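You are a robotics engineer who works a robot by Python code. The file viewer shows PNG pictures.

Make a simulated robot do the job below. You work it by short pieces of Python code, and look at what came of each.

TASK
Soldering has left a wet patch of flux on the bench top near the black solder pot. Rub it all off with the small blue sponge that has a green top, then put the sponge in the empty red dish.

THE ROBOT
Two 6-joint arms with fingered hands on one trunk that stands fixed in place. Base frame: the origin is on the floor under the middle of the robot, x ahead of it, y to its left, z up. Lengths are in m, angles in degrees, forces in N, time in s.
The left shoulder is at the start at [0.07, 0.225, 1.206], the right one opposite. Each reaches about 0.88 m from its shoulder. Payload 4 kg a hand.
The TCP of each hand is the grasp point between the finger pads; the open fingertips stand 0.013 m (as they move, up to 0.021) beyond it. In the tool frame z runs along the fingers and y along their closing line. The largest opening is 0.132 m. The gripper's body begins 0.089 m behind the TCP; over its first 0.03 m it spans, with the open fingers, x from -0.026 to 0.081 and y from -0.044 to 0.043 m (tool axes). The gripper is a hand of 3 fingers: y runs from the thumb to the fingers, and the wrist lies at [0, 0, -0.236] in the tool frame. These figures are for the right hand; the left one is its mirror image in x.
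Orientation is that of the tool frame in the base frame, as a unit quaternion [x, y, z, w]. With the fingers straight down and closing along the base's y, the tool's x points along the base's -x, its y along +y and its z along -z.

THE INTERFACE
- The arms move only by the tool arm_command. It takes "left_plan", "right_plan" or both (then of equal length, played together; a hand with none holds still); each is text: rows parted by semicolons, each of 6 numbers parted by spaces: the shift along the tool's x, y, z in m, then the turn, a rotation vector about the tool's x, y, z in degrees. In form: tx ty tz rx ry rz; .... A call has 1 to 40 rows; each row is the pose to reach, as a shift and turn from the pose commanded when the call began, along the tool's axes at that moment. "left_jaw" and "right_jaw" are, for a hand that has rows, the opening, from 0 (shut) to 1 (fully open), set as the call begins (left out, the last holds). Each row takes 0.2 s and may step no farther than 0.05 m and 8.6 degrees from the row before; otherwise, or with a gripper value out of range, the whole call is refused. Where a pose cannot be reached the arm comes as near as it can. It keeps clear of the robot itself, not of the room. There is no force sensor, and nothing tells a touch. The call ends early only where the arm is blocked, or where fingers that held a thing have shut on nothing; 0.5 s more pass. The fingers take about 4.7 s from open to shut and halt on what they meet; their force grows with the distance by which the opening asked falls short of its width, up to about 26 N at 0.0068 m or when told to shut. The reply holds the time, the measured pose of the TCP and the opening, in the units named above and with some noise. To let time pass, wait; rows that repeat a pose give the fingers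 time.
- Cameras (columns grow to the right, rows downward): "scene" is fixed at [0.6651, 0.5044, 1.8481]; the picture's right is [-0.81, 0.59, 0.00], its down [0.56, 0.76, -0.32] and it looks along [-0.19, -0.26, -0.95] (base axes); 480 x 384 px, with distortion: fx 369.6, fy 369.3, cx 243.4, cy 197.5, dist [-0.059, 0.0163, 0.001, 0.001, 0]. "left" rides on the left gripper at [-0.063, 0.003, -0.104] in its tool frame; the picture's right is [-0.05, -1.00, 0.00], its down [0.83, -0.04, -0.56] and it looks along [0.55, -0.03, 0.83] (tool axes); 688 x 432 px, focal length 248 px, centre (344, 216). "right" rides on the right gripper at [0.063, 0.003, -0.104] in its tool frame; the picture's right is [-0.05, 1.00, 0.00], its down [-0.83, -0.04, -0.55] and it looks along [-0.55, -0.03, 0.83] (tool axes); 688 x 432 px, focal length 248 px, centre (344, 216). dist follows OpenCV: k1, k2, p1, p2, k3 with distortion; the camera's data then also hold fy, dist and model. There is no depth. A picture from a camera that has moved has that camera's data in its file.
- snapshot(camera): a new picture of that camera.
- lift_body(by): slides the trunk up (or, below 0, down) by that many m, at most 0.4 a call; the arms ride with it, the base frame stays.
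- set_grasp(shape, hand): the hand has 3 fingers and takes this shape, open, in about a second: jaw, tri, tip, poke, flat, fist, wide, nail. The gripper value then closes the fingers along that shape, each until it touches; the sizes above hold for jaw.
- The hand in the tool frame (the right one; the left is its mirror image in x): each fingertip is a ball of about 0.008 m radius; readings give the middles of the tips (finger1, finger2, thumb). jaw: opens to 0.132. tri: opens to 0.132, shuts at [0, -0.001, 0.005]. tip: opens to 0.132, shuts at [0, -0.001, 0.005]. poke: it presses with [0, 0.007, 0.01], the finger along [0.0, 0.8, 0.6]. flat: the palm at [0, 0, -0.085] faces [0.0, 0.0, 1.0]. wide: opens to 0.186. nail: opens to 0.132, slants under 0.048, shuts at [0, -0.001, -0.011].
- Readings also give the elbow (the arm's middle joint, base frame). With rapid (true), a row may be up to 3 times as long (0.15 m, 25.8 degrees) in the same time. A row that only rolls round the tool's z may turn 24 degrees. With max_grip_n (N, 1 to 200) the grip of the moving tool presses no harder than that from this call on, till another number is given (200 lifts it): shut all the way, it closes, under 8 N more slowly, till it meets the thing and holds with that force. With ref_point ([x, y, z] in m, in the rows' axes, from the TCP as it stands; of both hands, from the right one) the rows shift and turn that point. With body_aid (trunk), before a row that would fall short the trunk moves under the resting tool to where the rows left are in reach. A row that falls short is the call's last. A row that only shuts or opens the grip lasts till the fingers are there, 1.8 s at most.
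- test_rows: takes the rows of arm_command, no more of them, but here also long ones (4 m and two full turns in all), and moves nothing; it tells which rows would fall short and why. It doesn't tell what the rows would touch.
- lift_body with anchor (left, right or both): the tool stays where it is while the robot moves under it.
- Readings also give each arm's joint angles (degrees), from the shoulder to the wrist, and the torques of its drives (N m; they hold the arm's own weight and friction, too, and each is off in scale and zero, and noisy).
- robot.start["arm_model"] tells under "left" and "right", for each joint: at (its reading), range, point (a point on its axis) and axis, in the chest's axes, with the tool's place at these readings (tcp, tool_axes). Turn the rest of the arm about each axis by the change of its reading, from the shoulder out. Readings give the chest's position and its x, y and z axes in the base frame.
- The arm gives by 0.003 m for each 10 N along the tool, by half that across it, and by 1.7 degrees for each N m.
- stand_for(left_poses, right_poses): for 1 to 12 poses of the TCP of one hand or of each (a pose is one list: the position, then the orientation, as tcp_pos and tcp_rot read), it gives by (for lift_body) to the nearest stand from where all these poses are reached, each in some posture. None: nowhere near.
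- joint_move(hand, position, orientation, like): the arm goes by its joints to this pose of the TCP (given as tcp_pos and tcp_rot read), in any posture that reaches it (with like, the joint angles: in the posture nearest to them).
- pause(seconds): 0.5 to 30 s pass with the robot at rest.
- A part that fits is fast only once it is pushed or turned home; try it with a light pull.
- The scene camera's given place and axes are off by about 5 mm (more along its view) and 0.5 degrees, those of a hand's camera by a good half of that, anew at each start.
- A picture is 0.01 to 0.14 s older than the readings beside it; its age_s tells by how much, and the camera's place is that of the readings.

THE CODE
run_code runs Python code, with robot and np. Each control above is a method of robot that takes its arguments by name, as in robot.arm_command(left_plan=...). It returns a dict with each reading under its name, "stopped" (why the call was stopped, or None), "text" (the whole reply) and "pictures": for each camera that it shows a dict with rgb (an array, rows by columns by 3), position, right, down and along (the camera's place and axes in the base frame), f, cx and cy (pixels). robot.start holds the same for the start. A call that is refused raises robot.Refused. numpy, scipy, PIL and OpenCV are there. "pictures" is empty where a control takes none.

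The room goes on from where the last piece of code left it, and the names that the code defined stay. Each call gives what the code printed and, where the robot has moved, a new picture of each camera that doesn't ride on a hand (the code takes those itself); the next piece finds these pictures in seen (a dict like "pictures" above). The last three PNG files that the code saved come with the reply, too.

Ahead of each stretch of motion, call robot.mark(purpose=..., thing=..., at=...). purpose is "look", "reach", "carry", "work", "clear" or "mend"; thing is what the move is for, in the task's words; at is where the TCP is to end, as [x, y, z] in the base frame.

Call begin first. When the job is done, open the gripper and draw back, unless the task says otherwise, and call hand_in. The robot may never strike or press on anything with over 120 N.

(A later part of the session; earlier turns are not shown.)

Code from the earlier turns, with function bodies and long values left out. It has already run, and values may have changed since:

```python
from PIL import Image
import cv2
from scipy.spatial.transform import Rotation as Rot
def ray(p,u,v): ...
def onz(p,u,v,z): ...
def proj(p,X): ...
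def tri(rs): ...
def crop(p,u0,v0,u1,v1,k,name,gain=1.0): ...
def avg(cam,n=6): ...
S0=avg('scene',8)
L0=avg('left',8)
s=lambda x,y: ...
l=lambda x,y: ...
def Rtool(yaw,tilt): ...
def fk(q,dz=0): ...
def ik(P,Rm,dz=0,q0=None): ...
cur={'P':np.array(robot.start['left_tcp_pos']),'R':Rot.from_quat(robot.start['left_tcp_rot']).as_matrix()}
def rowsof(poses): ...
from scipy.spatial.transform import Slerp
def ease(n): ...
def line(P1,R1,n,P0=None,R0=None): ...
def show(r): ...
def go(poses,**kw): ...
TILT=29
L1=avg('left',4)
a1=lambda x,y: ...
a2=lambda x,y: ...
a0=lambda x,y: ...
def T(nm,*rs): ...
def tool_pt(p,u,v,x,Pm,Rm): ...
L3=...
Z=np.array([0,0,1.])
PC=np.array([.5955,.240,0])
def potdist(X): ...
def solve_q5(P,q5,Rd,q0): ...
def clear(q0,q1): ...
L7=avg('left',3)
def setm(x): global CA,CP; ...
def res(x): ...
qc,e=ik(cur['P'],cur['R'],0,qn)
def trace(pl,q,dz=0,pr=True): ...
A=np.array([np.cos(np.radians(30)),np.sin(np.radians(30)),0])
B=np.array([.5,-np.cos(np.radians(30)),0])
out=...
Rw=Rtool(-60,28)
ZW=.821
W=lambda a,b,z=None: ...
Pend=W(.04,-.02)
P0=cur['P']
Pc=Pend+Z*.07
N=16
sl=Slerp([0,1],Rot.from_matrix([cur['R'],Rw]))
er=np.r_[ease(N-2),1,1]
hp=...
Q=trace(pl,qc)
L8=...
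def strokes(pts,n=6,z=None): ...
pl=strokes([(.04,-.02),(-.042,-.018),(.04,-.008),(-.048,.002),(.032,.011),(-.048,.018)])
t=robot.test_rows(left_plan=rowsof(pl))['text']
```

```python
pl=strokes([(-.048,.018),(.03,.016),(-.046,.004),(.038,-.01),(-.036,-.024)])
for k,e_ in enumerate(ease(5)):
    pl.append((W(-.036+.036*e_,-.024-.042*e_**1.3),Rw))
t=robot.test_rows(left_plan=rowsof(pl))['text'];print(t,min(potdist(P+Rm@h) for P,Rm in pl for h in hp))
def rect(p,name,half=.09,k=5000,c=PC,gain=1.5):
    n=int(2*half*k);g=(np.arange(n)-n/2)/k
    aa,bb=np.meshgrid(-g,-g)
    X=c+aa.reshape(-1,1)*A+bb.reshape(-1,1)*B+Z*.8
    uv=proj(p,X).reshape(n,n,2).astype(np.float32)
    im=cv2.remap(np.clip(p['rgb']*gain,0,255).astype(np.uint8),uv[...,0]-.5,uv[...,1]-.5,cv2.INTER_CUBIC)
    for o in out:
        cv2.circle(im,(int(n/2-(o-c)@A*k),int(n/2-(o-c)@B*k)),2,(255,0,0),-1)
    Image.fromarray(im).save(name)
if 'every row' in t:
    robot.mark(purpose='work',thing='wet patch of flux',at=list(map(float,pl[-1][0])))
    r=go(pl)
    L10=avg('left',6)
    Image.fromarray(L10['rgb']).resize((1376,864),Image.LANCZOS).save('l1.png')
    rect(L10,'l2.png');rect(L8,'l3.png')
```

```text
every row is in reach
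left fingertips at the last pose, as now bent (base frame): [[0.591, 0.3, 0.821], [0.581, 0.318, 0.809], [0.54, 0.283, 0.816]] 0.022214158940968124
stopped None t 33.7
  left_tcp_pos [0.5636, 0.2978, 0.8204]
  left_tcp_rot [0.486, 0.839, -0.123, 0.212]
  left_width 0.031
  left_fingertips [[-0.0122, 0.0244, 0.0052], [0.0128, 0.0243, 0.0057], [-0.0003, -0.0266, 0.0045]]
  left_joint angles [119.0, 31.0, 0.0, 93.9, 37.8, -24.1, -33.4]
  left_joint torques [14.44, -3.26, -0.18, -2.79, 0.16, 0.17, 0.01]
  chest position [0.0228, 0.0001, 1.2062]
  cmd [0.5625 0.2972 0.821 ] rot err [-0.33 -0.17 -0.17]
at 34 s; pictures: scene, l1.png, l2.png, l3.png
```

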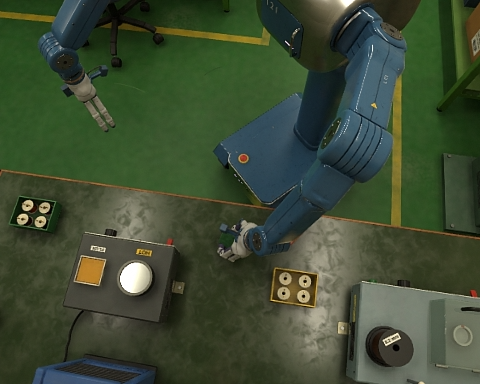

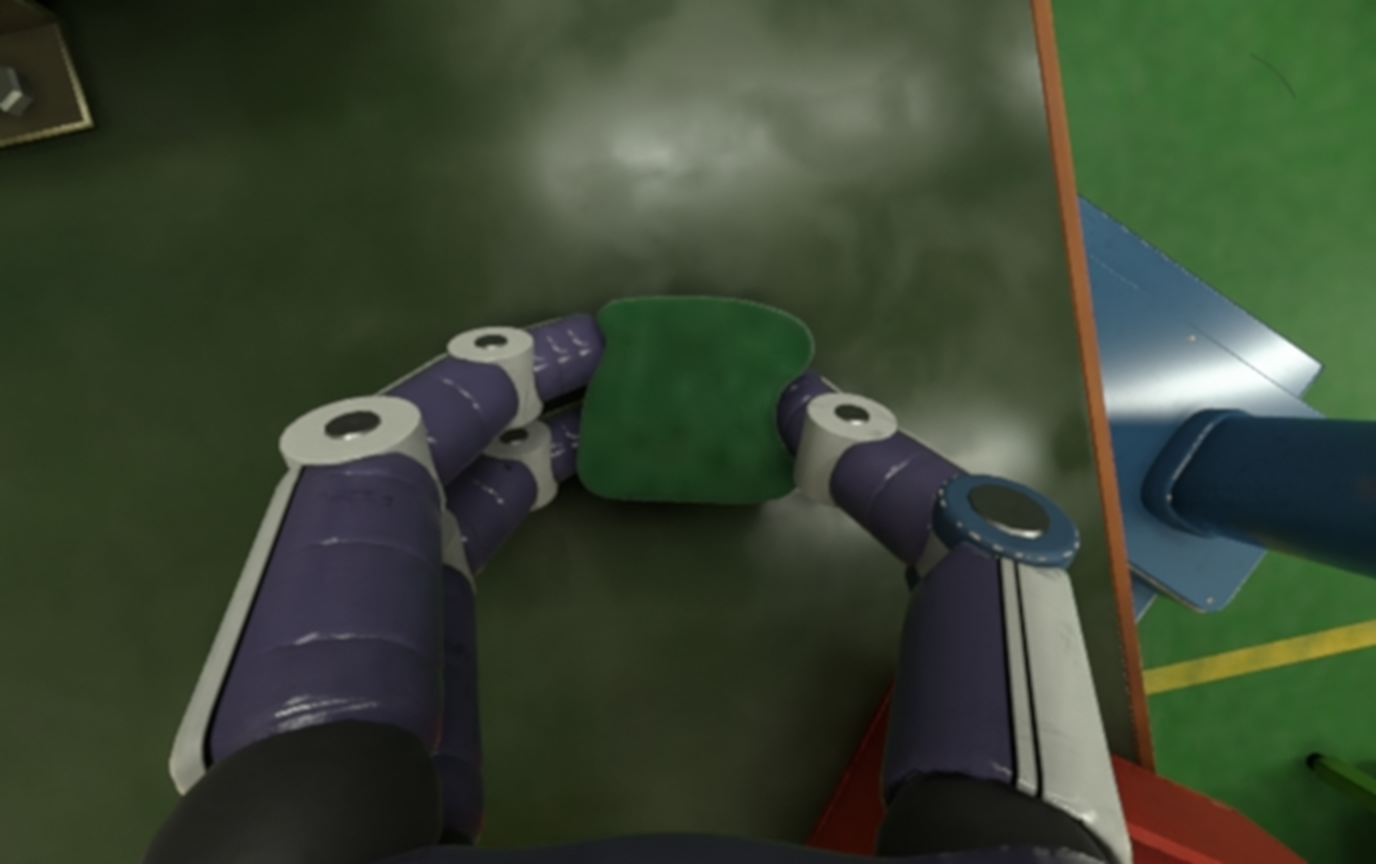

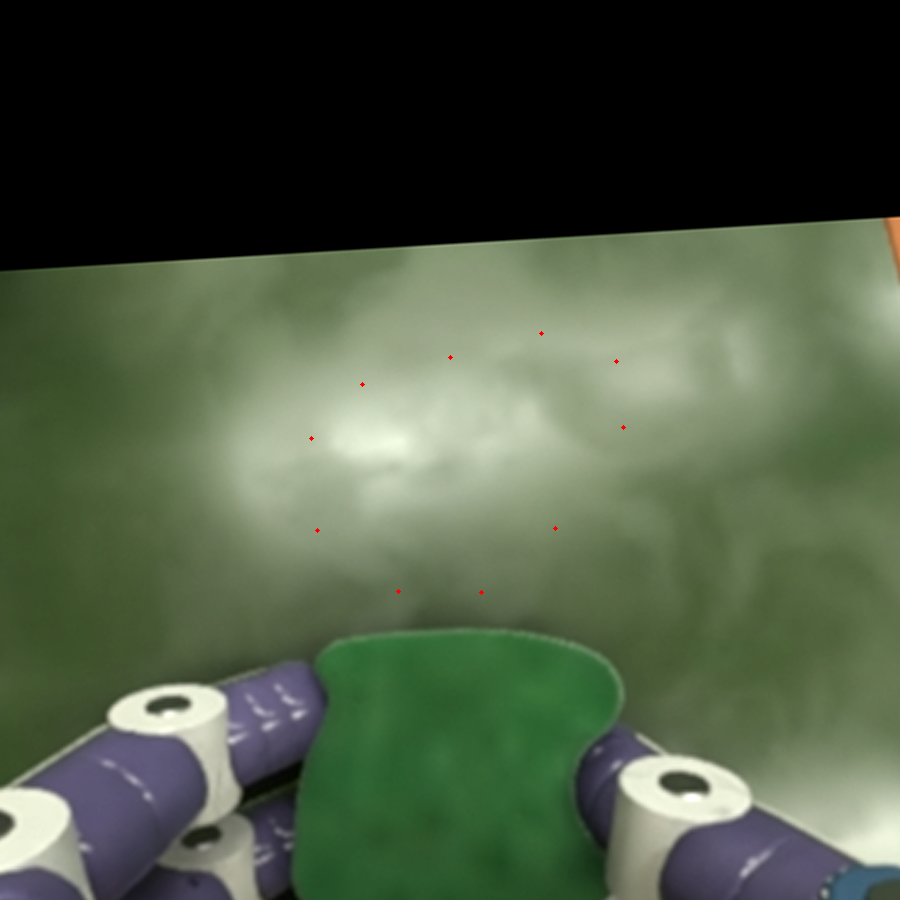

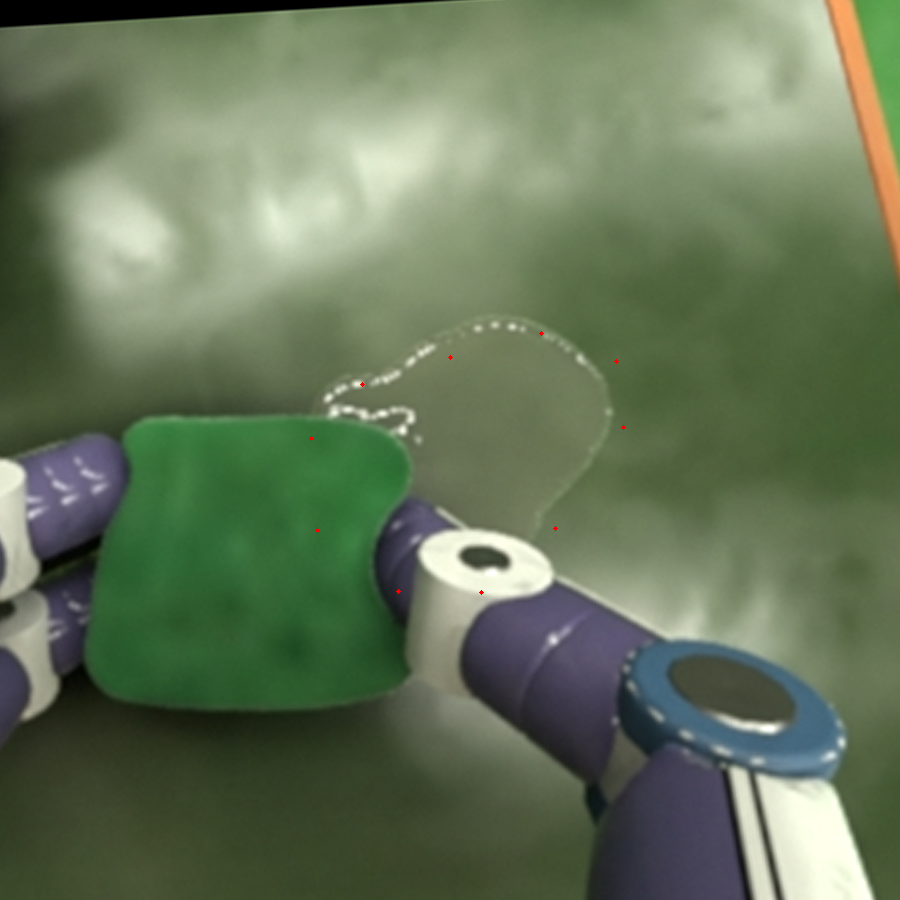

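```python
S3=avg('scene',10)
a_=S0['rgb'][195:275,165:255];b_=S3['rgb'][195:275,165:255]
im=np.clip(np.hstack([a_,b_])*1.9,0,255).astype(np.uint8)
Image.fromarray(im).resize((1440,640),Image.BICUBIC).save('s.png')
crop(S3,0,160,340,384,4,'s2.png',1.5)
for z in (.838,.842):
    c=np.array([onz(S0,*s(*a),z) for a in [(905,303),(1078,482),(1308,245),(1132,80)]]);print(c.round(4),c.mean(0).round(4))
    c=np.array([onz(L0,*a0(*a),z) for a in [(343,1258),(60,1272),(185,1517),(425,1508)]]);print(c.round(4),c.mean(0).round(4))
print(onz(L7,607/2,759/2,.8), onz(L1,651/2,737/2,.8))
crop(S0,255,192,320,256,16,'s3.png',1.3)
```

```text
[[0.469  0.3289 0.838 ]
 [0.4594 0.4149 0.838 ]
 [0.3411 0.3968 0.838 ]
 [0.3528 0.3115 0.838 ]] [0.4056 0.363  0.838 ]
[[0.4642 0.3295 0.838 ]
 [0.4538 0.4164 0.838 ]
 [0.337  0.4002 0.838 ]
 [0.3467 0.3141 0.838 ]] [0.4004 0.3651 0.838 ]
[[0.4697 0.3296 0.842 ]
 [0.4602 0.4152 0.842 ]
 [0.3424 0.3972 0.842 ]
 [0.354  0.3123 0.842 ]] [0.4066 0.3636 0.842 ]
[[0.4678 0.3281 0.842 ]
 [0.4576 0.4138 0.842 ]
 [0.3425 0.3978 0.842 ]
 [0.352  0.3129 0.842 ]] [0.405  0.3631 0.842 ]
[0.4627619  0.32808965 0.8       ] [0.46562641 0.32934384 0.8       ]
at 34 s; pictures: s.png, s2.png, s3.png
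```

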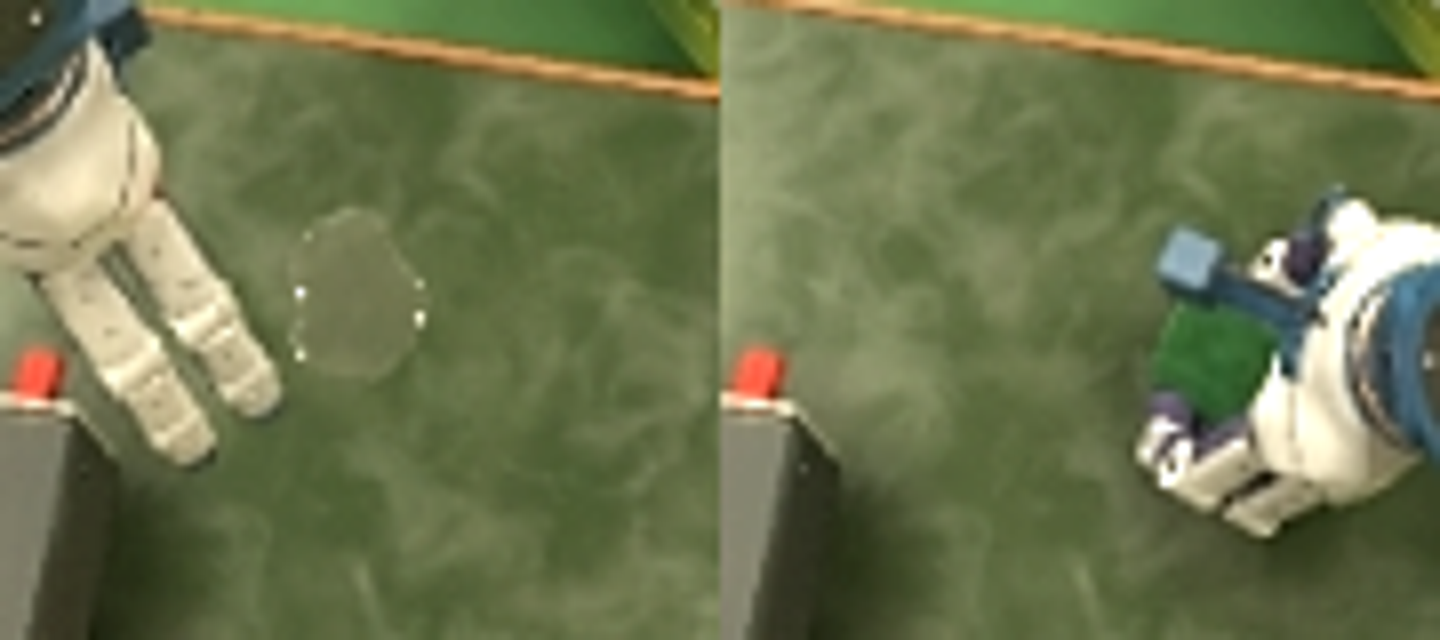

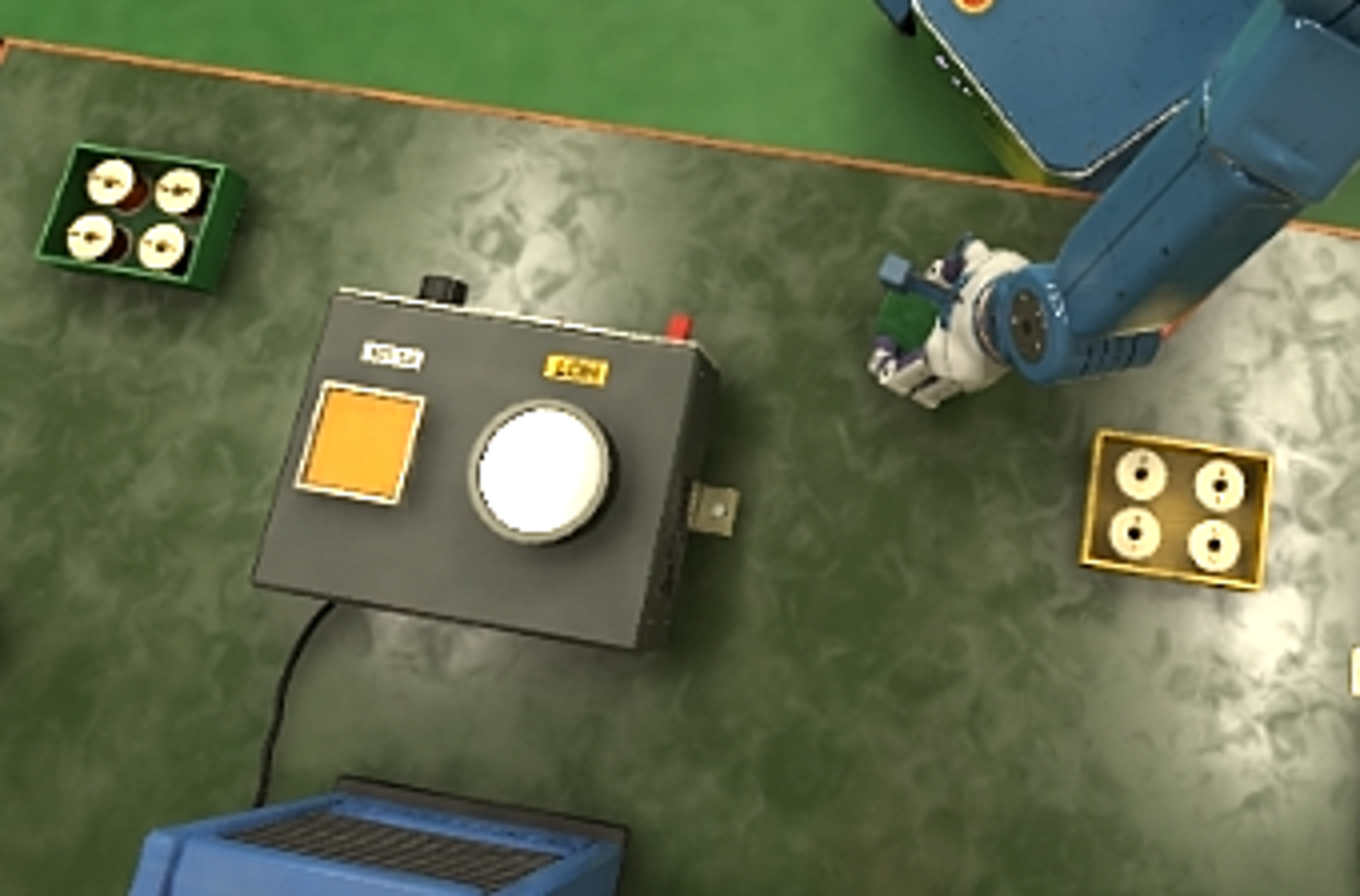

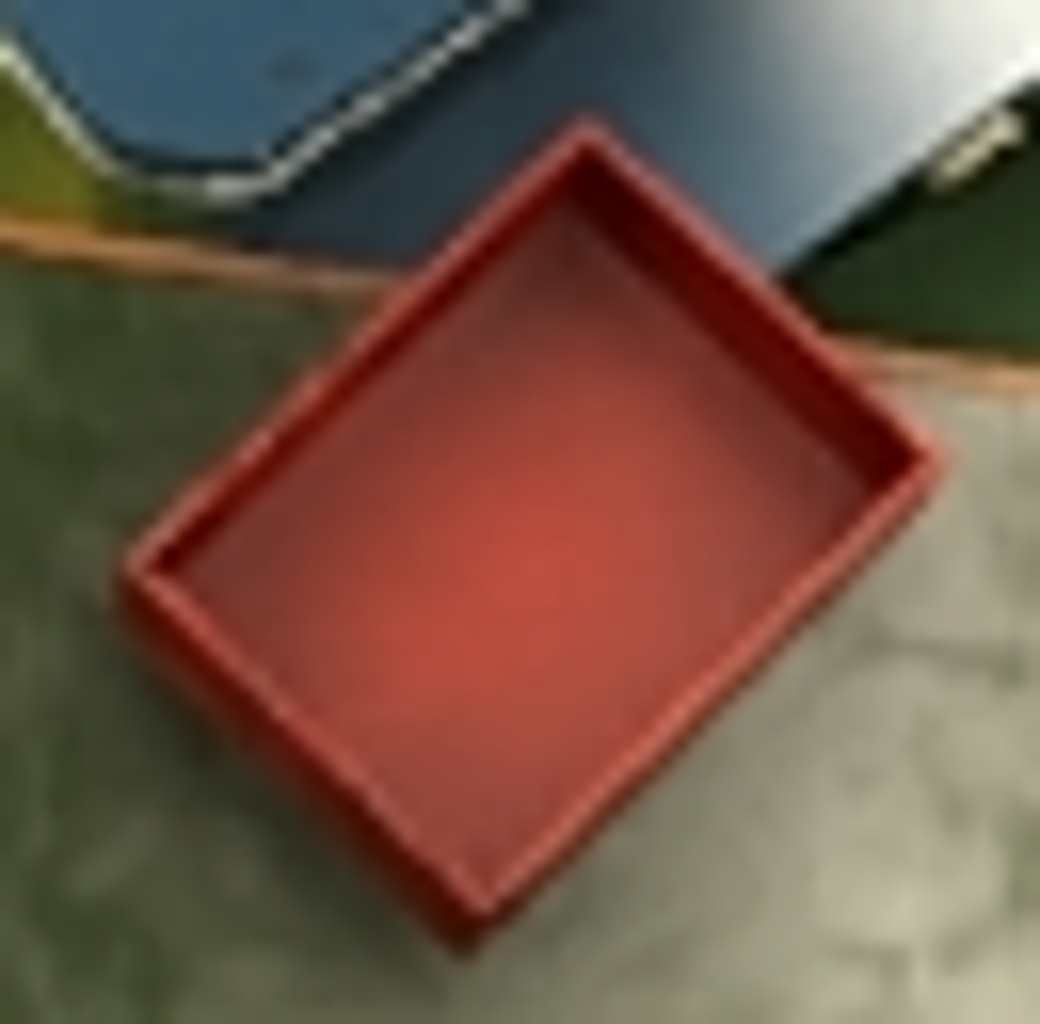

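```python
qn=np.array(r['left_joint angles'])
DC=np.array([.403,.364,0])
for tl in (25,20,15):
    for z in (.895,.88,.832):
        print(tl,z,ik(DC+Z*z,Rtool(-82.6,tl),.065,[132,60,0,105,-40,-35,0])[0].round(0))
Rd_=Rtool(-82.6,18)
robot.mark(purpose='carry',thing='small blue sponge with a green top',at=[.403,.364,.832])
r=robot.lift_body(by=0.065);cur['P']=cur['P']+[0,0,.065];show(r)
L11=avg('left',4);rect(L11,'l2.png',half=.12,k=4000,c=PC-B*.02)
pl=line(DC+Z*.88,Rd_,10)
Q=trace(pl,qn,dz=.065)
t=robot.test_rows(left_plan=rowsof(pl))['text'];print(t)
Image.fromarray(L11['rgb']).resize((1376,864),Image.LANCZOS).save('l1.png')
```

```text
25 0.895 [152.  89.   0. 111. -73. -53.  16.]
25 0.88 [140.  76.  -0. 109. -58. -38.   7.]
25 0.832 [123.  60.  -0. 104. -24. -24. -21.]
20 0.895 [147.  79.  -0. 113. -72. -45.  21.]
20 0.88 [140.  72.  -0. 112. -65. -36.  17.]
20 0.832 [124.  58.  -0. 107. -38. -20.  -4.]
15 0.895 [144.  71.  -0. 116. -75. -40.  28.]
15 0.88 [138.  67.  -0. 115. -71. -34.  26.]
15 0.832 [124.  55.   0. 110. -54. -19.  13.]
stopped None t 35.0
  left_tcp_pos [0.5636, 0.2978, 0.8838]
  left_tcp_rot [0.486, 0.839, -0.123, 0.211]
  left_width 0.0311
  left_fingertips [[-0.0122, 0.0244, 0.0052], [0.0123, 0.0253, 0.0058], [-0.0003, -0.0266, 0.0045]]
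  left_joint angles [118.7, 31.0, 0.0, 94.0, 38.4, -23.9, -34.1]
  left_joint torques [17.21, -1.95, -0.32, -2.08, 0.3, -0.13, 0.07]
  chest position [0.0238, 0.0001, 1.2721]
  cmd [0.5625 0.2972 0.886 ] rot err [-0.28 -0.07 -0.18]
   [0.559 0.299 0.886] [119.  31.  -0.  95.  36. -23. -32.] 0.0 0.11
   [0.547 0.304 0.885] [120.  33.  -0.  96.  31. -23. -31.] 0.0 0.121
   [0.53  0.311 0.885] [122.  36.   0.  98.  23. -22. -28.] 0.0 0.14
   [0.507 0.32  0.884] [124.  40.  -0. 101.  11. -20. -22.] 0.0 0.163
   [0.483 0.331 0.883] [126.  45.   0. 104.  -6. -20. -13.] 0.0 0.187
   [0.458 0.341 0.882] [129.  50.   0. 107. -26. -21.  -1.] 0.0 0.211
   [0.436 0.35  0.881] [132.  57.  -0. 110. -44. -25.   9.] 0.0 0.234
   [0.418 0.358 0.881] [136.  63.  -0. 112. -57. -29.  16.] 0.0 0.252
   [0.407 0.362 0.88 ] [138.  68.  -0. 113. -65. -34.  19.] 0.0 0.262
   [0.403 0.364 0.88 ] [139.  70.   0. 113. -68. -35.  20.] 0.0 0.266
every row is in reach
left fingertips at the last pose, as now bent (base frame): [[0.43, 0.356, 0.876], [0.427, 0.379, 0.869], [0.377, 0.361, 0.873]]
at 35 s; pictures: scene, l2.png, l1.png
```

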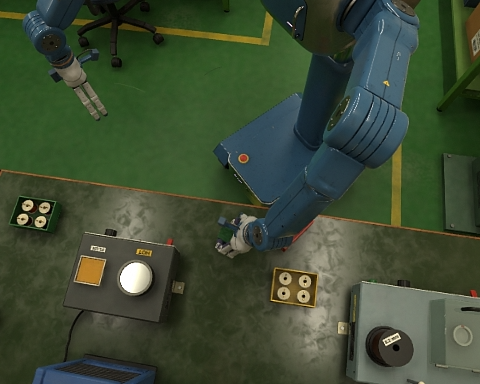

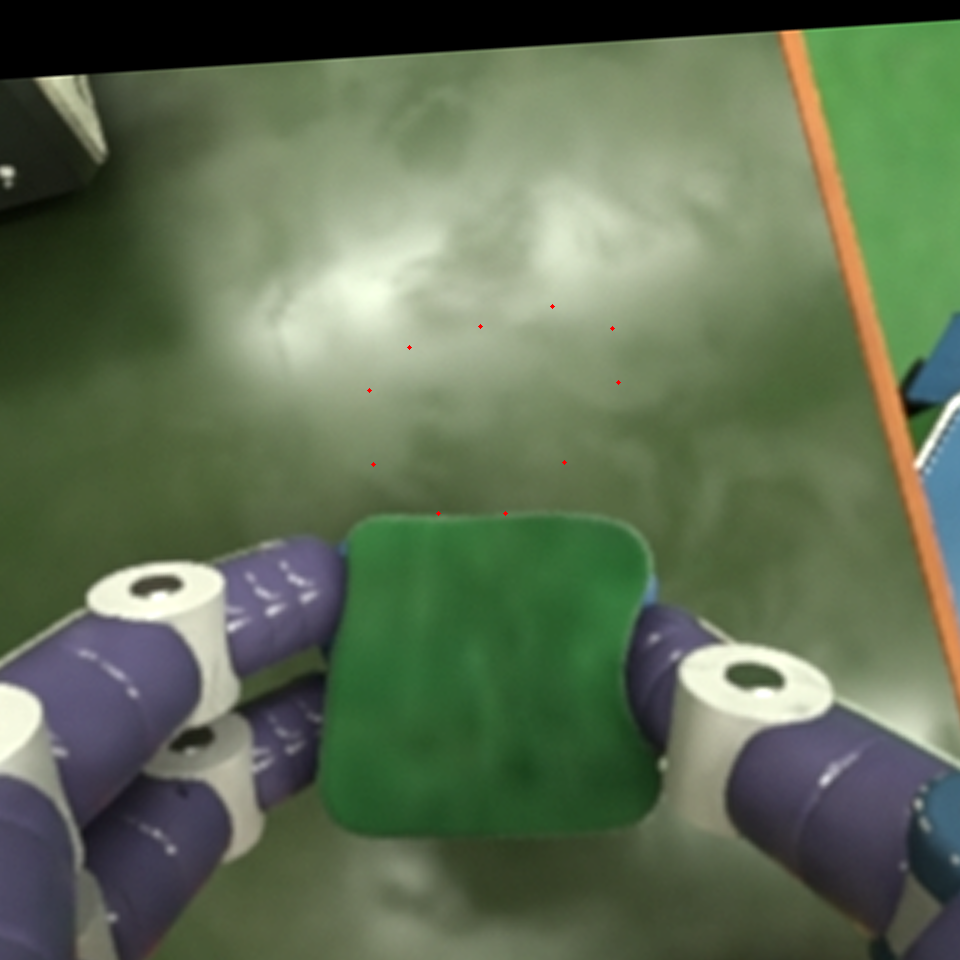

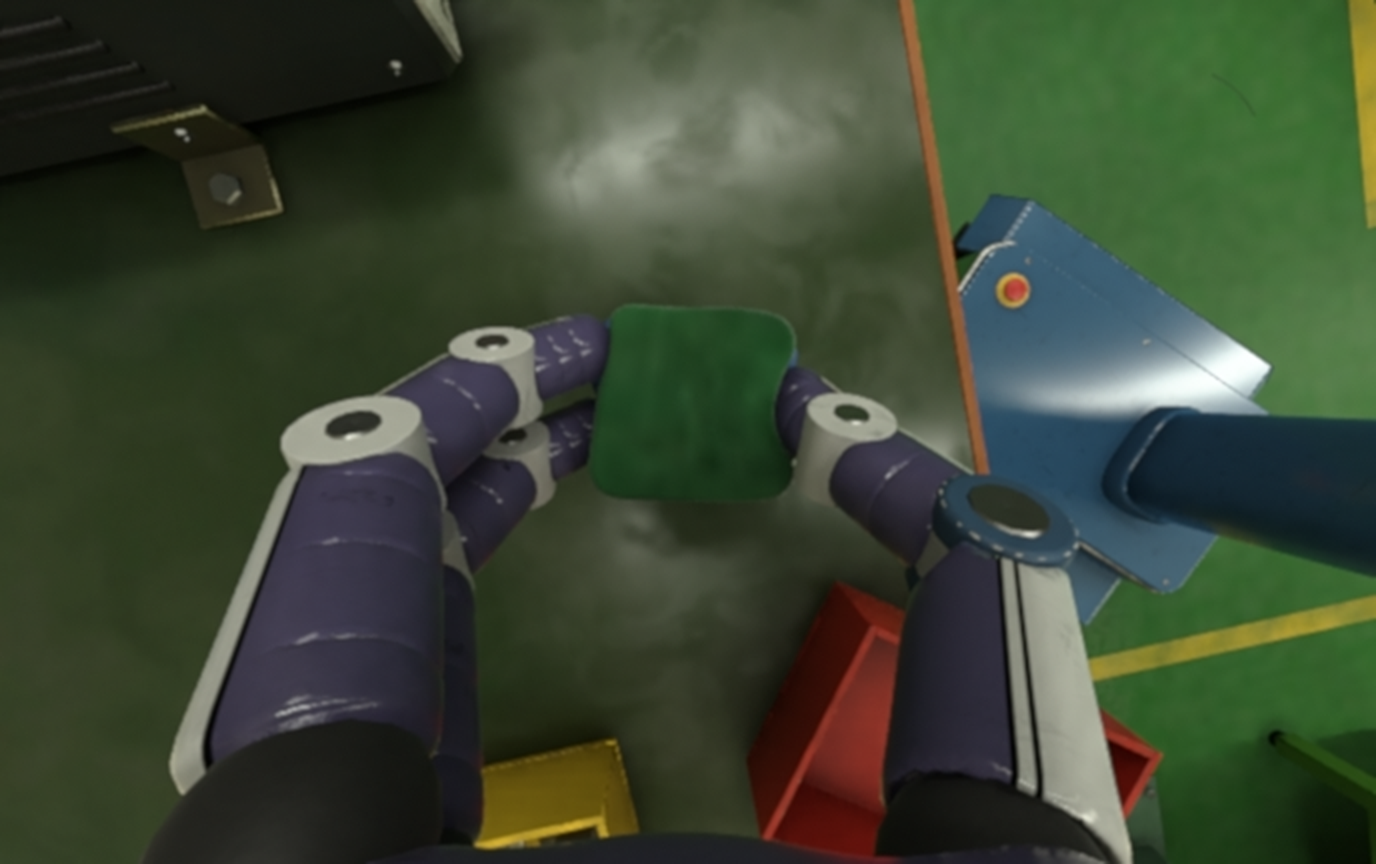

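```python
pl=line(DC+Z*.876+[0,-.002,0],Rd_,11)
r=go(pl)
L12=avg('left',4)
Image.fromarray(L12['rgb']).resize((1376,864),Image.LANCZOS).save('l1.png')
S4=avg('scene',8)
a_=S0['rgb'][195:275,165:255];b_=S4['rgb'][195:275,165:255]
im=np.clip(np.hstack([a_,b_])*1.9,0,255).astype(np.uint8)
Image.fromarray(im).resize((1440,640),Image.BICUBIC).save('s.png')
```

```text
stopped None t 38.2
  left_tcp_pos [0.4037, 0.364, 0.8738]
  left_tcp_rot [0.654, 0.74, -0.11, 0.117]
  left_width 0.0311
  left_fingertips [[-0.0122, 0.0244, 0.0052], [0.0123, 0.0253, 0.0058], [-0.0003, -0.0266, 0.0045]]
  left_joint angles [136.1, 66.8, 0.0, 112.0, -62.4, -32.3, 16.2]
  left_joint torques [10.66, -7.64, -0.34, -0.69, 0.33, 0.08, 0.02]
  chest position [0.0248, -0.0005, 1.2715]
  cmd [0.403 0.362 0.876] rot err [-0.53  0.5  -0.43]
at 38 s; pictures: scene, l1.png, s.png
```

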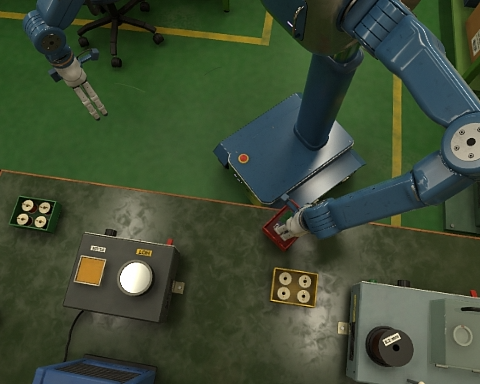

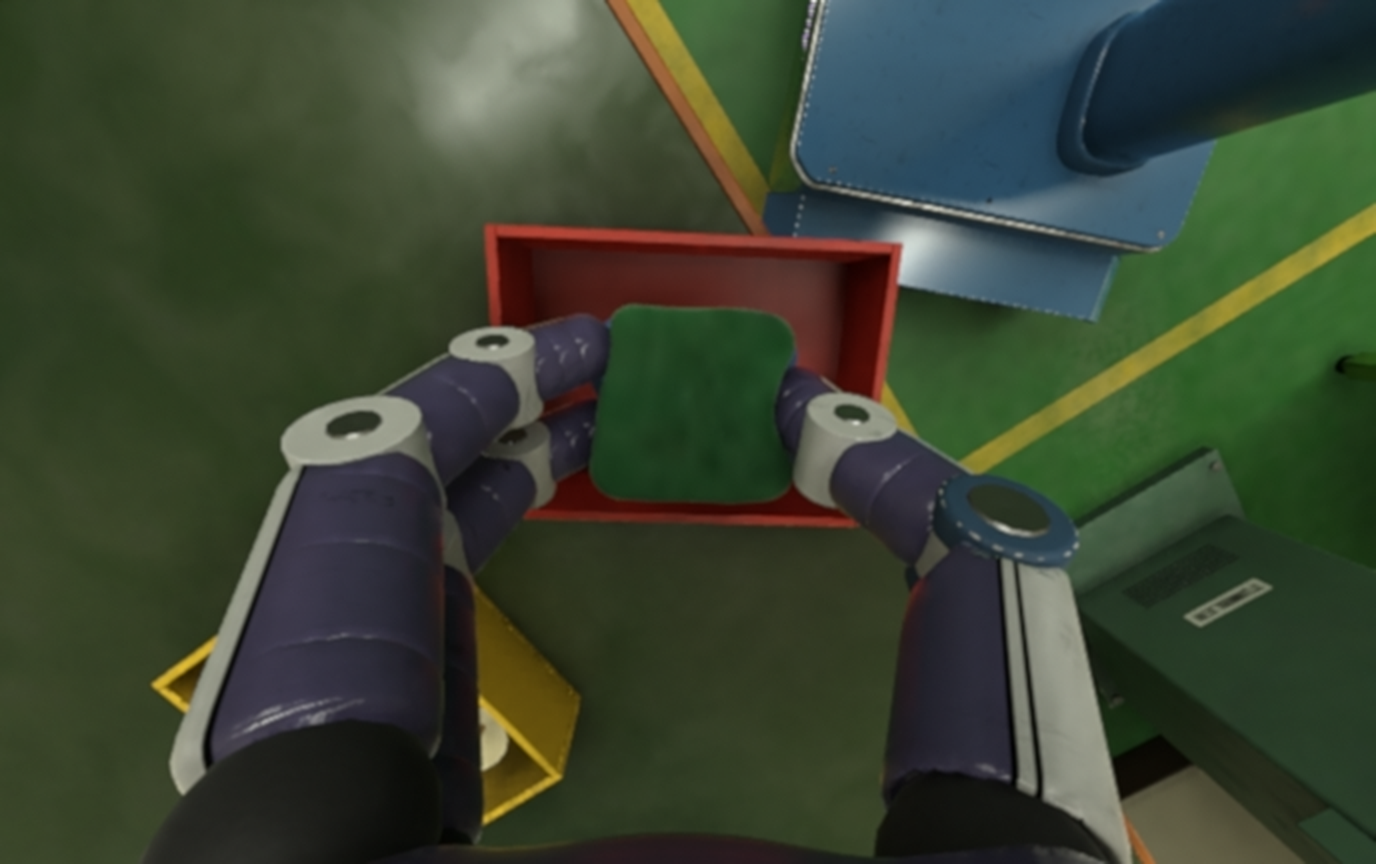

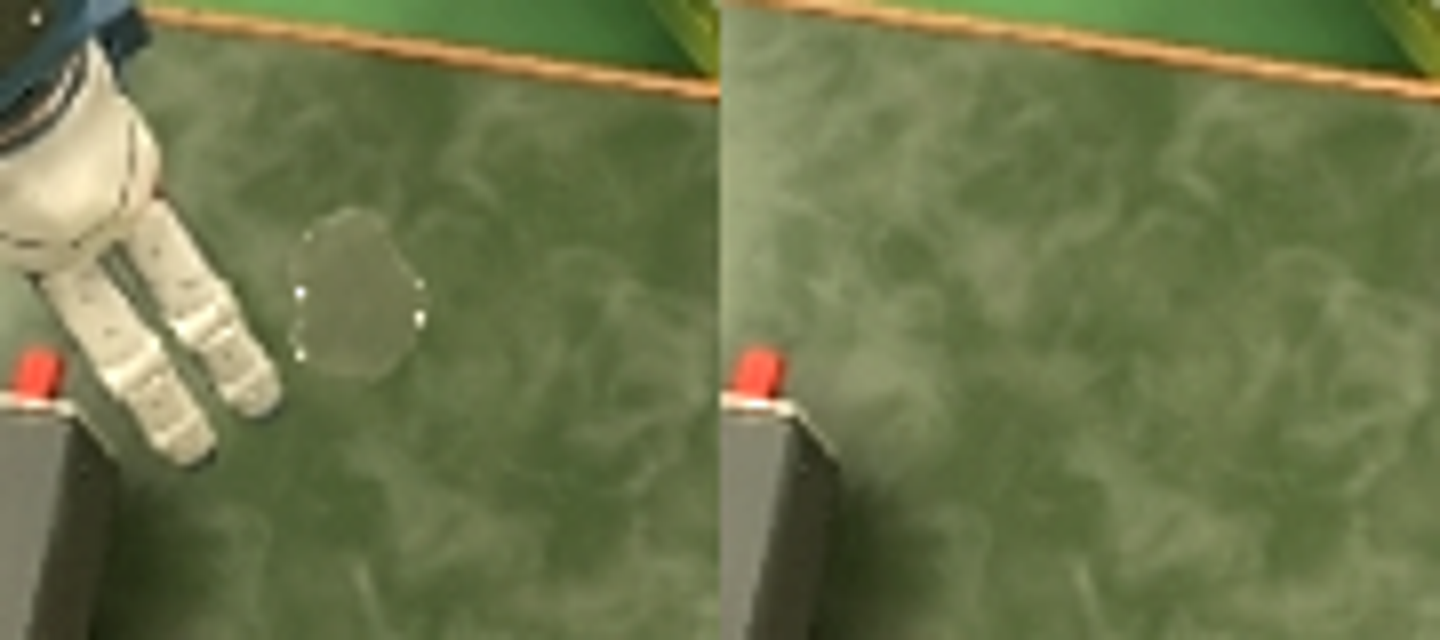

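```python
T('A',ray(L12,490/2,230/2),ray(L11,872/2,630/2),ray(L1,648/2,780/2))
T('D',ray(L12,896/2,248/2),ray(L11,1156/2,757/2),ray(L0,*a0(425,1508)))
Pm=np.array(r['left_tcp_pos']);Rm=Rot.from_quat(r['left_tcp_rot']).as_matrix()
e1=np.array([np.cos(np.radians(7.4)),np.sin(np.radians(7.4)),0]);e2=np.array([-e1[1],e1[0],0])
for nm,a in [('A in',(496,236)),('D in',(891,253)),('back in',(540,509)),('back in2',(840,517)),('D side',(872,395))]:
    X=onz(L12,a[0]/2,a[1]/2,.839);print(nm,X.round(4),((X-Pm)@e1).round(4),((X-Pm)@e2).round(4))
for z in (.803,.806,.81):
  for nm,a in [('A floor',(532,248)),('D floor',(846,263))]:
    X=onz(L12,a[0]/2,a[1]/2,z);print(nm,X.round(4),((X-Pm)@e1).round(4),((X-Pm)@e2).round(4))
for nm,u,v,x in [('f dip',492,341,-.020),('f dip out',450,345,-.020),('t dip',851,413,-.009),('t dip out',896,420,-.009)]:
    print(nm,tool_pt(L12,u/2,v/2,x,Pm,Rm).round(4))
P3=np.array([0.7908,0.4274,0.8232]);R3=Rot.from_quat([-0.17,0.954,0.041,0.245]).as_matrix()
for nm,u,v,x in [('f dip',400,345,-.020),('f dip out',353,350,-.020),('t dip',929,423,-.009),('t dip out',977,432,-.009)]:
    print('at .076',nm,tool_pt(L3,u/2,v/2,x,P3,R3).round(4))
```

```text
A [0.4669 0.3298 0.8417] [0.0008 0.0005 0.0004]
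D [0.3517 0.3138 0.842 ] [0.0003 0.0011 0.0009]
A in [0.466  0.3301 0.839 ] 0.0574 -0.0416
D in [0.3516 0.3147 0.839 ] -0.058 -0.0422
back in [0.4456 0.413  0.839 ] 0.0479 0.0432
back in2 [0.3452 0.3997 0.839 ] -0.0534 0.043
D side [0.3457 0.357  0.839 ] -0.0584 0.0005
A floor [0.4656 0.3301 0.803 ] 0.057 -0.0416
D floor [0.3528 0.3155 0.803 ] -0.0568 -0.0415
A floor [0.4648 0.3303 0.806 ] 0.0562 -0.0413
D floor [0.3537 0.3159 0.806 ] -0.0558 -0.0413
A floor [0.4637 0.3304 0.81  ] 0.0551 -0.041
D floor [0.355  0.3163 0.81  ] -0.0545 -0.041
f dip [-0.02    0.043  -0.0085]
f dip out [-0.02    0.0504 -0.0114]
t dip [-0.009  -0.0338 -0.0124]
t dip out [-0.009  -0.0429 -0.0145]
at .076 f dip [-0.02    0.0559 -0.0134]
at .076 f dip out [-0.02    0.0632 -0.0166]
at .076 t dip [-0.009  -0.0513 -0.0159]
at .076 t dip out [-0.009  -0.0602 -0.0186]
at 38 s; pictures: none, as the robot has not moved
```

```python
Pd=np.array([.402,.3615,.834])
pl=line(Pd,Rd_,6)
print(robot.test_rows(left_plan=rowsof(pl))['text'])
robot.mark(purpose='carry',thing='small blue sponge with a green top',at=list(map(float,Pd)))
r=go(pl)
L13=avg('left',2)
Image.fromarray(L13['rgb']).resize((1376,864),Image.LANCZOS).save('l1.png')
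if r['stopped'] is None:
    robot.mark(purpose='clear',thing='small blue sponge with a green top',at=list(map(float,Pd)))
    r=go([(cur['P'],cur['R'])],left_jaw=0.435)
    L14=avg('left',2)
    Image.fromarray(L14['rgb']).resize((1376,864),Image.LANCZOS).save('l2.png')
```

```text
every row is in reach
left fingertips at the last pose, as now bent (base frame): [[0.429, 0.354, 0.83], [0.426, 0.376, 0.823], [0.376, 0.359, 0.827]]
stopped None t 39.7
  left_tcp_pos [0.4023, 0.3623, 0.8323]
  left_tcp_rot [0.653, 0.74, -0.11, 0.119]
  left_width 0.0311
  left_fingertips [[-0.0122, 0.0244, 0.0052], [0.0123, 0.0253, 0.0058], [-0.0003, -0.0266, 0.0045]]
  left_joint angles [123.5, 57.0, 0.0, 107.7, -42.2, -20.0, -0.1]
  left_joint torques [11.47, -5.29, -0.34, -0.56, 0.18, 0.12, 0.02]
  chest position [0.0249, -0.0006, 1.2716]
  cmd [0.402  0.3615 0.834 ] rot err [-0.69  0.34 -0.32]
stopped None t 41.0
  left_tcp_pos [0.4023, 0.3623, 0.8325]
  left_tcp_rot [0.652, 0.741, -0.109, 0.119]
  left_width 0.0589
  left_fingertips [[-0.0114, 0.0369, 0.0052], [0.0122, 0.0379, 0.0049], [0.0005, -0.0385, 0.0042]]
  left_joint angles [123.5, 57.0, 0.0, 107.7, -42.3, -20.0, 0.0]
  left_joint torques [10.52, -5.42, -0.03, -1.36, 0.28, -0.13, 0.0]
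  chest position [0.0247, -0.0004, 1.2715]
  cmd [0.402  0.3615 0.834 ] rot err [-0.61  0.29 -0.15]
at 41 s; pictures: scene, l1.png, l2.png
```

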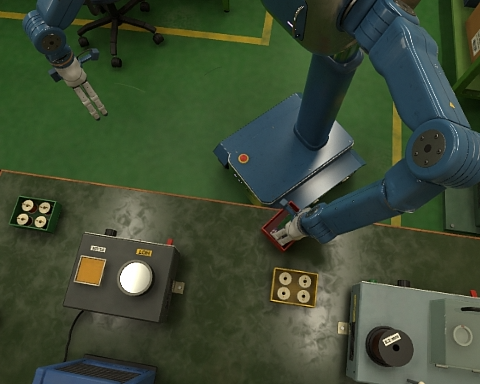

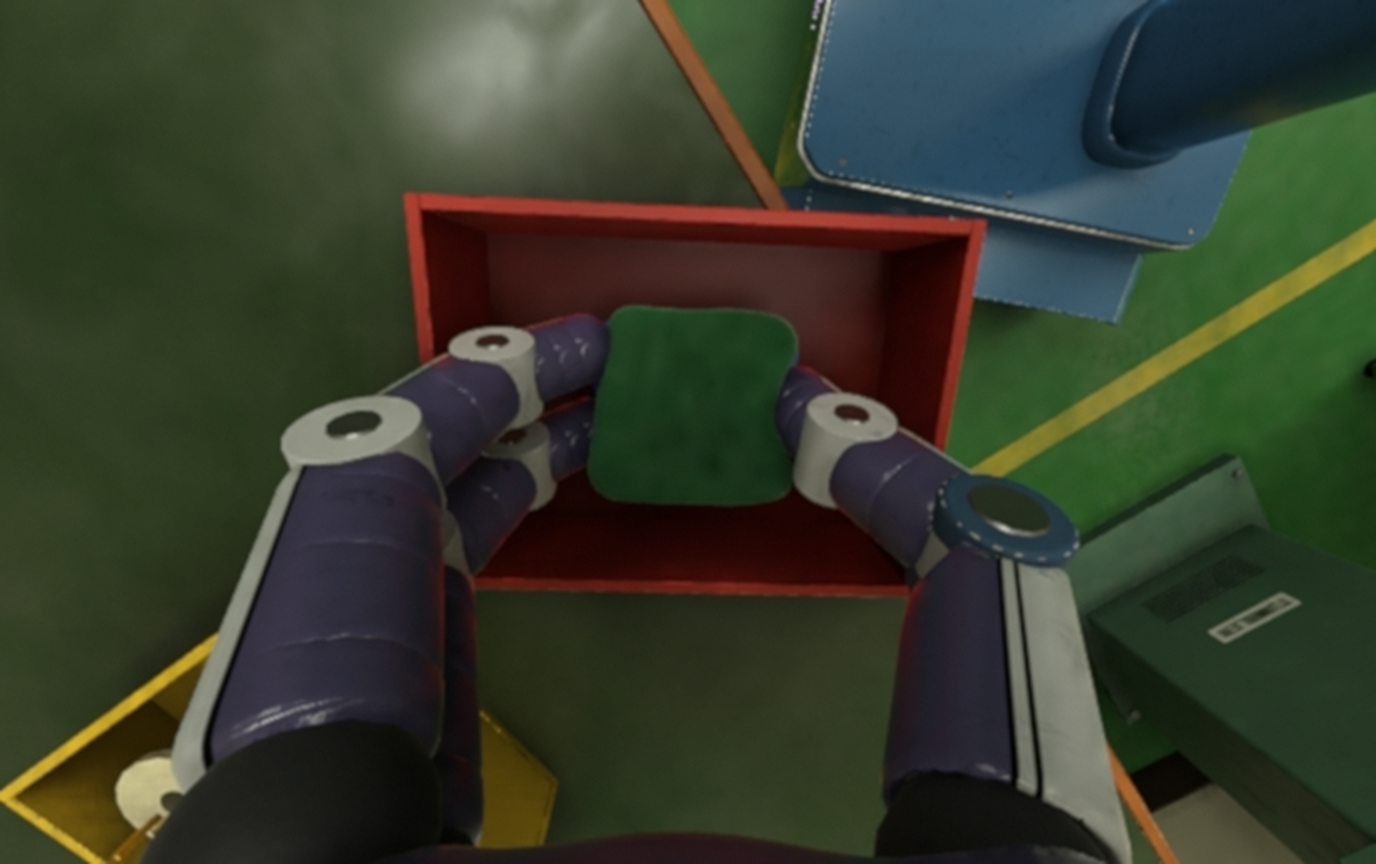

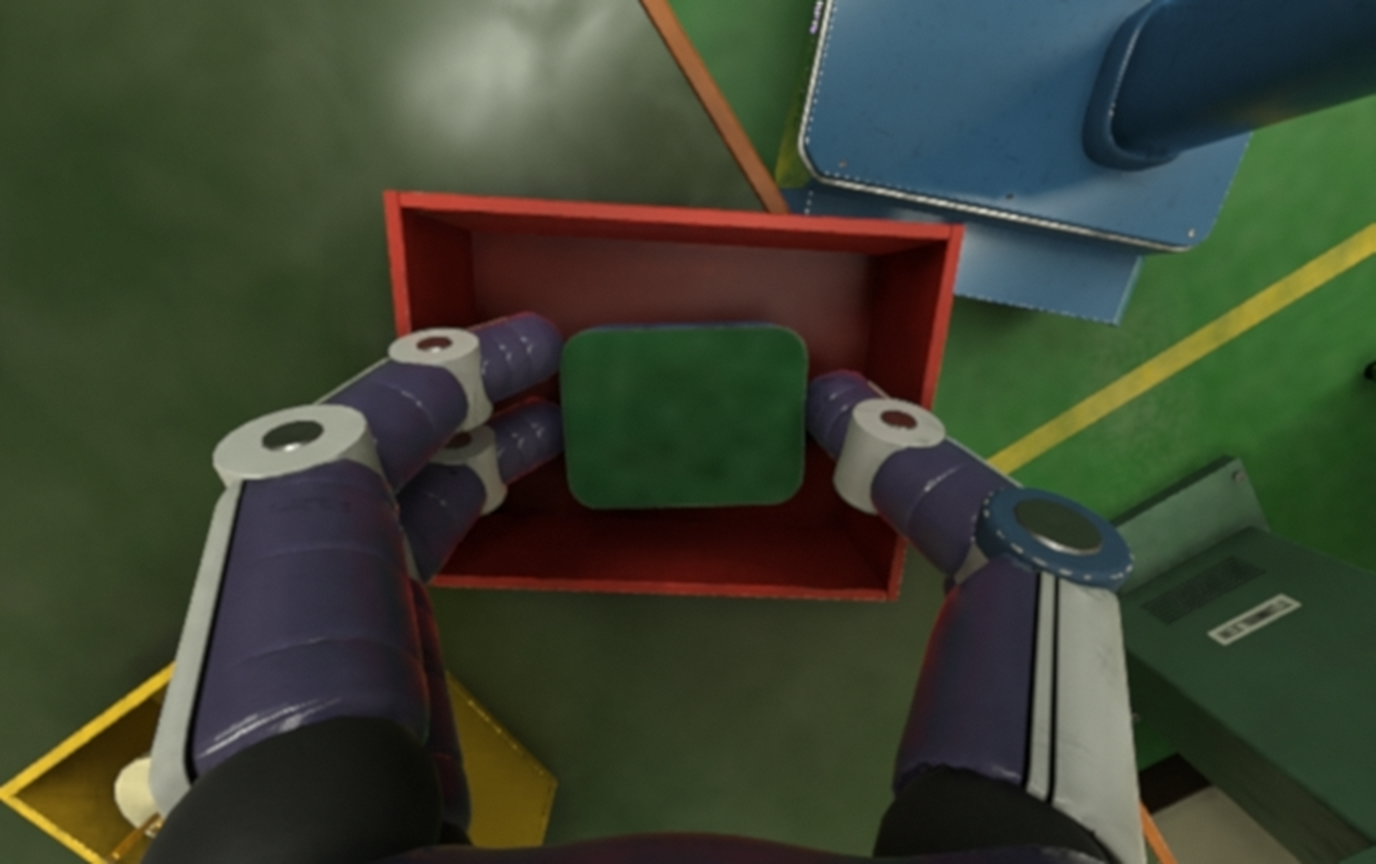

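```python
Pu=Pd+Z*.042
pl=line(Pu,Rd_,5)
Pe=np.array([.50,.31,.98]);Re=Rtool(-65,8)
pl2=line(Pe,Re,10,Pu,Rd_)
Q=trace(pl+pl2,np.array(r['left_joint angles']),dz=.065)
t=robot.test_rows(left_plan=rowsof(pl+pl2))['text'];print(t)
robot.mark(purpose='clear',thing='small blue sponge with a green top',at=list(map(float,Pe)))
r=go(pl,left_jaw=0.5)
L15=avg('left',1)
Image.fromarray(L15['rgb']).resize((1376,864),Image.LANCZOS).save('l1.png')
```

```text
[0.402 0.362 0.838] [125.  58.  -0. 109. -49. -21.   7.] 0.0 0.262
   [0.402 0.362 0.849] [129.  61.   0. 110. -55. -24.  11.] 0.0 0.262
   [0.402 0.362 0.861] [133.  64.   0. 112. -61. -28.  16.] 0.0 0.263
   [0.402 0.362 0.872] [136.  67.  -0. 113. -65. -32.  19.] 0.0 0.265
   [0.402 0.362 0.876] [138.  68.   0. 113. -67. -33.  20.] 0.0 0.265
   [0.404 0.36  0.879] [138.  67.  -0. 113. -66. -33.  21.] 0.0 0.263
   [0.411 0.357 0.886] [138.  65.  -0. 114. -65. -32.  23.] 0.0 0.257
   [0.422 0.351 0.897] [138.  60.  -0. 114. -62. -31.  26.] 0.0 0.246
   [0.436 0.344 0.912] [139.  54.  -0. 115. -58. -29.  29.] 0.0 0.233
   [0.451 0.336 0.928] [139.  48.   0. 114. -53. -28.  31.] 0.0 0.22
   [0.466 0.328 0.944] [140.  42.  -0. 114. -46. -27.  32.] 0.0 0.209
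   [0.48  0.321 0.959] [141.  36.  -0. 113. -40. -27.  33.] 0.0 0.199
   [0.491 0.315 0.97 ] [141.  32.   0. 112. -34. -28.  33.] 0.0 0.191
   [0.498 0.311 0.977] [141.  30.  -0. 111. -31. -28.  32.] 0.0 0.186
   [0.5  0.31 0.98] [141.  29.  -0. 111. -30. -28.  33.] 0.0 0.185
every row is in reach
left fingertips at the last pose, as now bent (base frame): [[0.539, 0.316, 0.976], [0.53, 0.338, 0.972], [0.466, 0.295, 0.975]]
stopped None t 42.4
  left_tcp_pos [0.4021, 0.3632, 0.8757]
  left_tcp_rot [0.653, 0.74, -0.109, 0.116]
  left_width 0.0655
  left_fingertips [[-0.0121, 0.0401, 0.0048], [0.0122, 0.0416, 0.0052], [-0.0002, -0.0411, 0.0043]]
  left_joint angles [136.9, 67.4, 0.0, 112.4, -63.5, -33.0, 17.1]
  left_joint torques [9.93, -8.94, -0.67, -0.45, 0.47, 0.11, -0.03]
  chest position [0.0244, -0.0003, 1.2715]
  cmd [0.402  0.3615 0.876 ] rot err [-0.38  0.52 -0.34]
at 42 s; pictures: scene, l1.png
```

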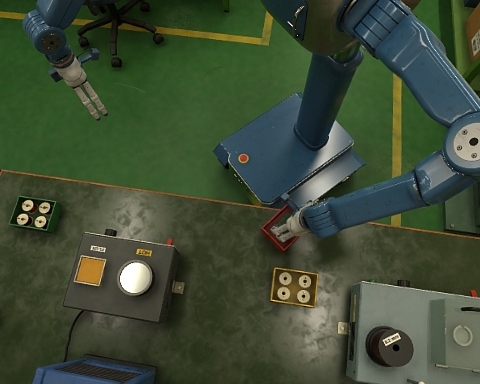

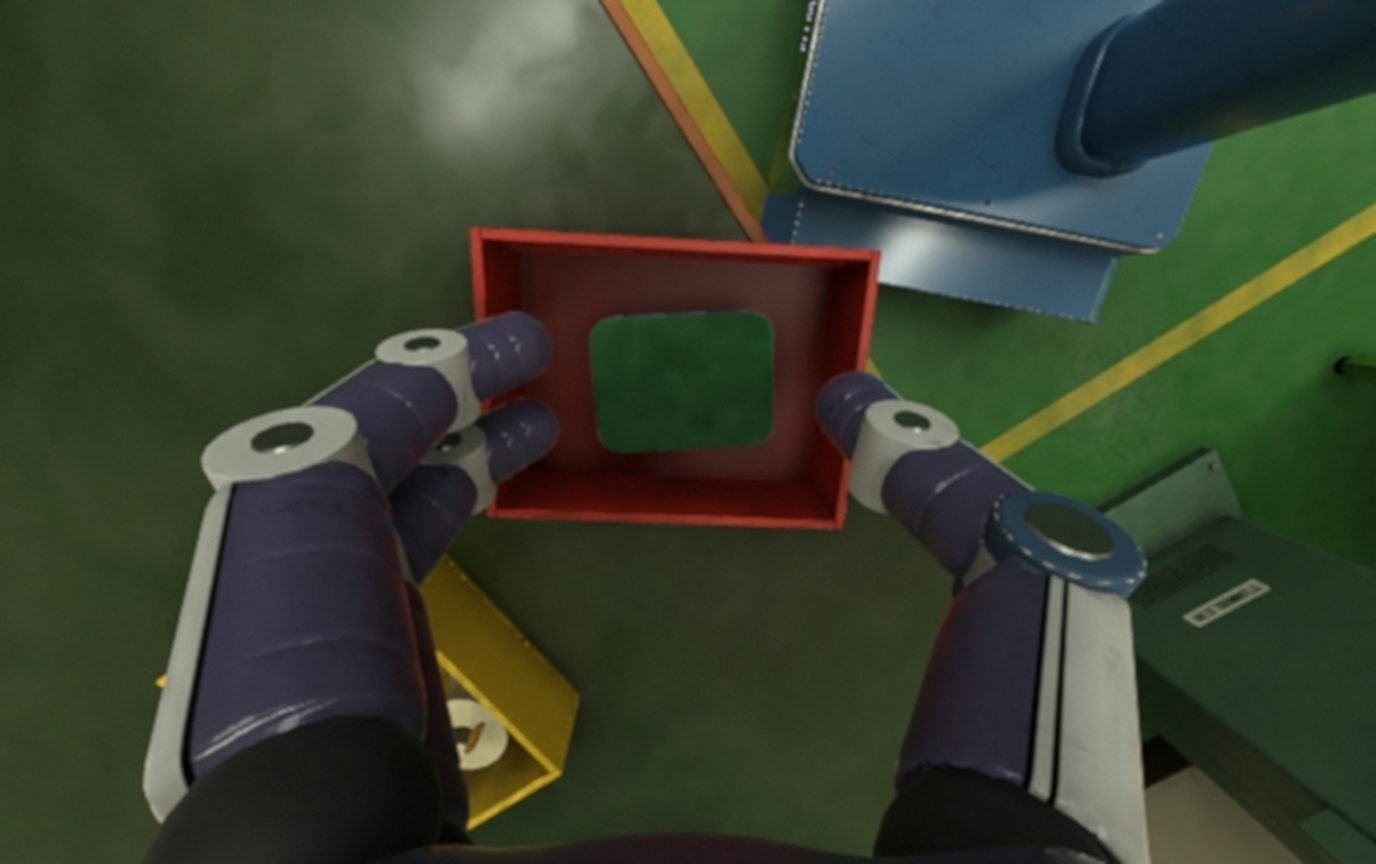

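```python
r=go(pl2,left_jaw=1.0)
L16=avg('left',5)
Image.fromarray(L16['rgb']).resize((1376,864),Image.LANCZOS).save('l1.png')
rect(L16,'l2.png',half=.12,k=4000,c=PC-B*.02)
```

```text
stopped None t 45.5
  left_tcp_pos [0.5001, 0.3115, 0.9784]
  left_tcp_rot [0.538, 0.84, -0.04, 0.062]
  left_width 0.1313
  left_fingertips [[-0.0122, 0.0738, 0.0044], [0.0124, 0.0736, 0.0048], [-0.0006, -0.0746, 0.0038]]
  left_joint angles [141.2, 29.9, 0.0, 110.8, -31.1, -28.1, 32.2]
  left_joint torques [13.25, -4.9, -0.78, -2.92, 0.33, 0.11, 0.1]
  chest position [0.0248, -0.0004, 1.2715]
  cmd [0.5  0.31 0.98] rot err [-0.43 -0.17 -0.28]
at 46 s; pictures: scene, l1.png, l2.png
```

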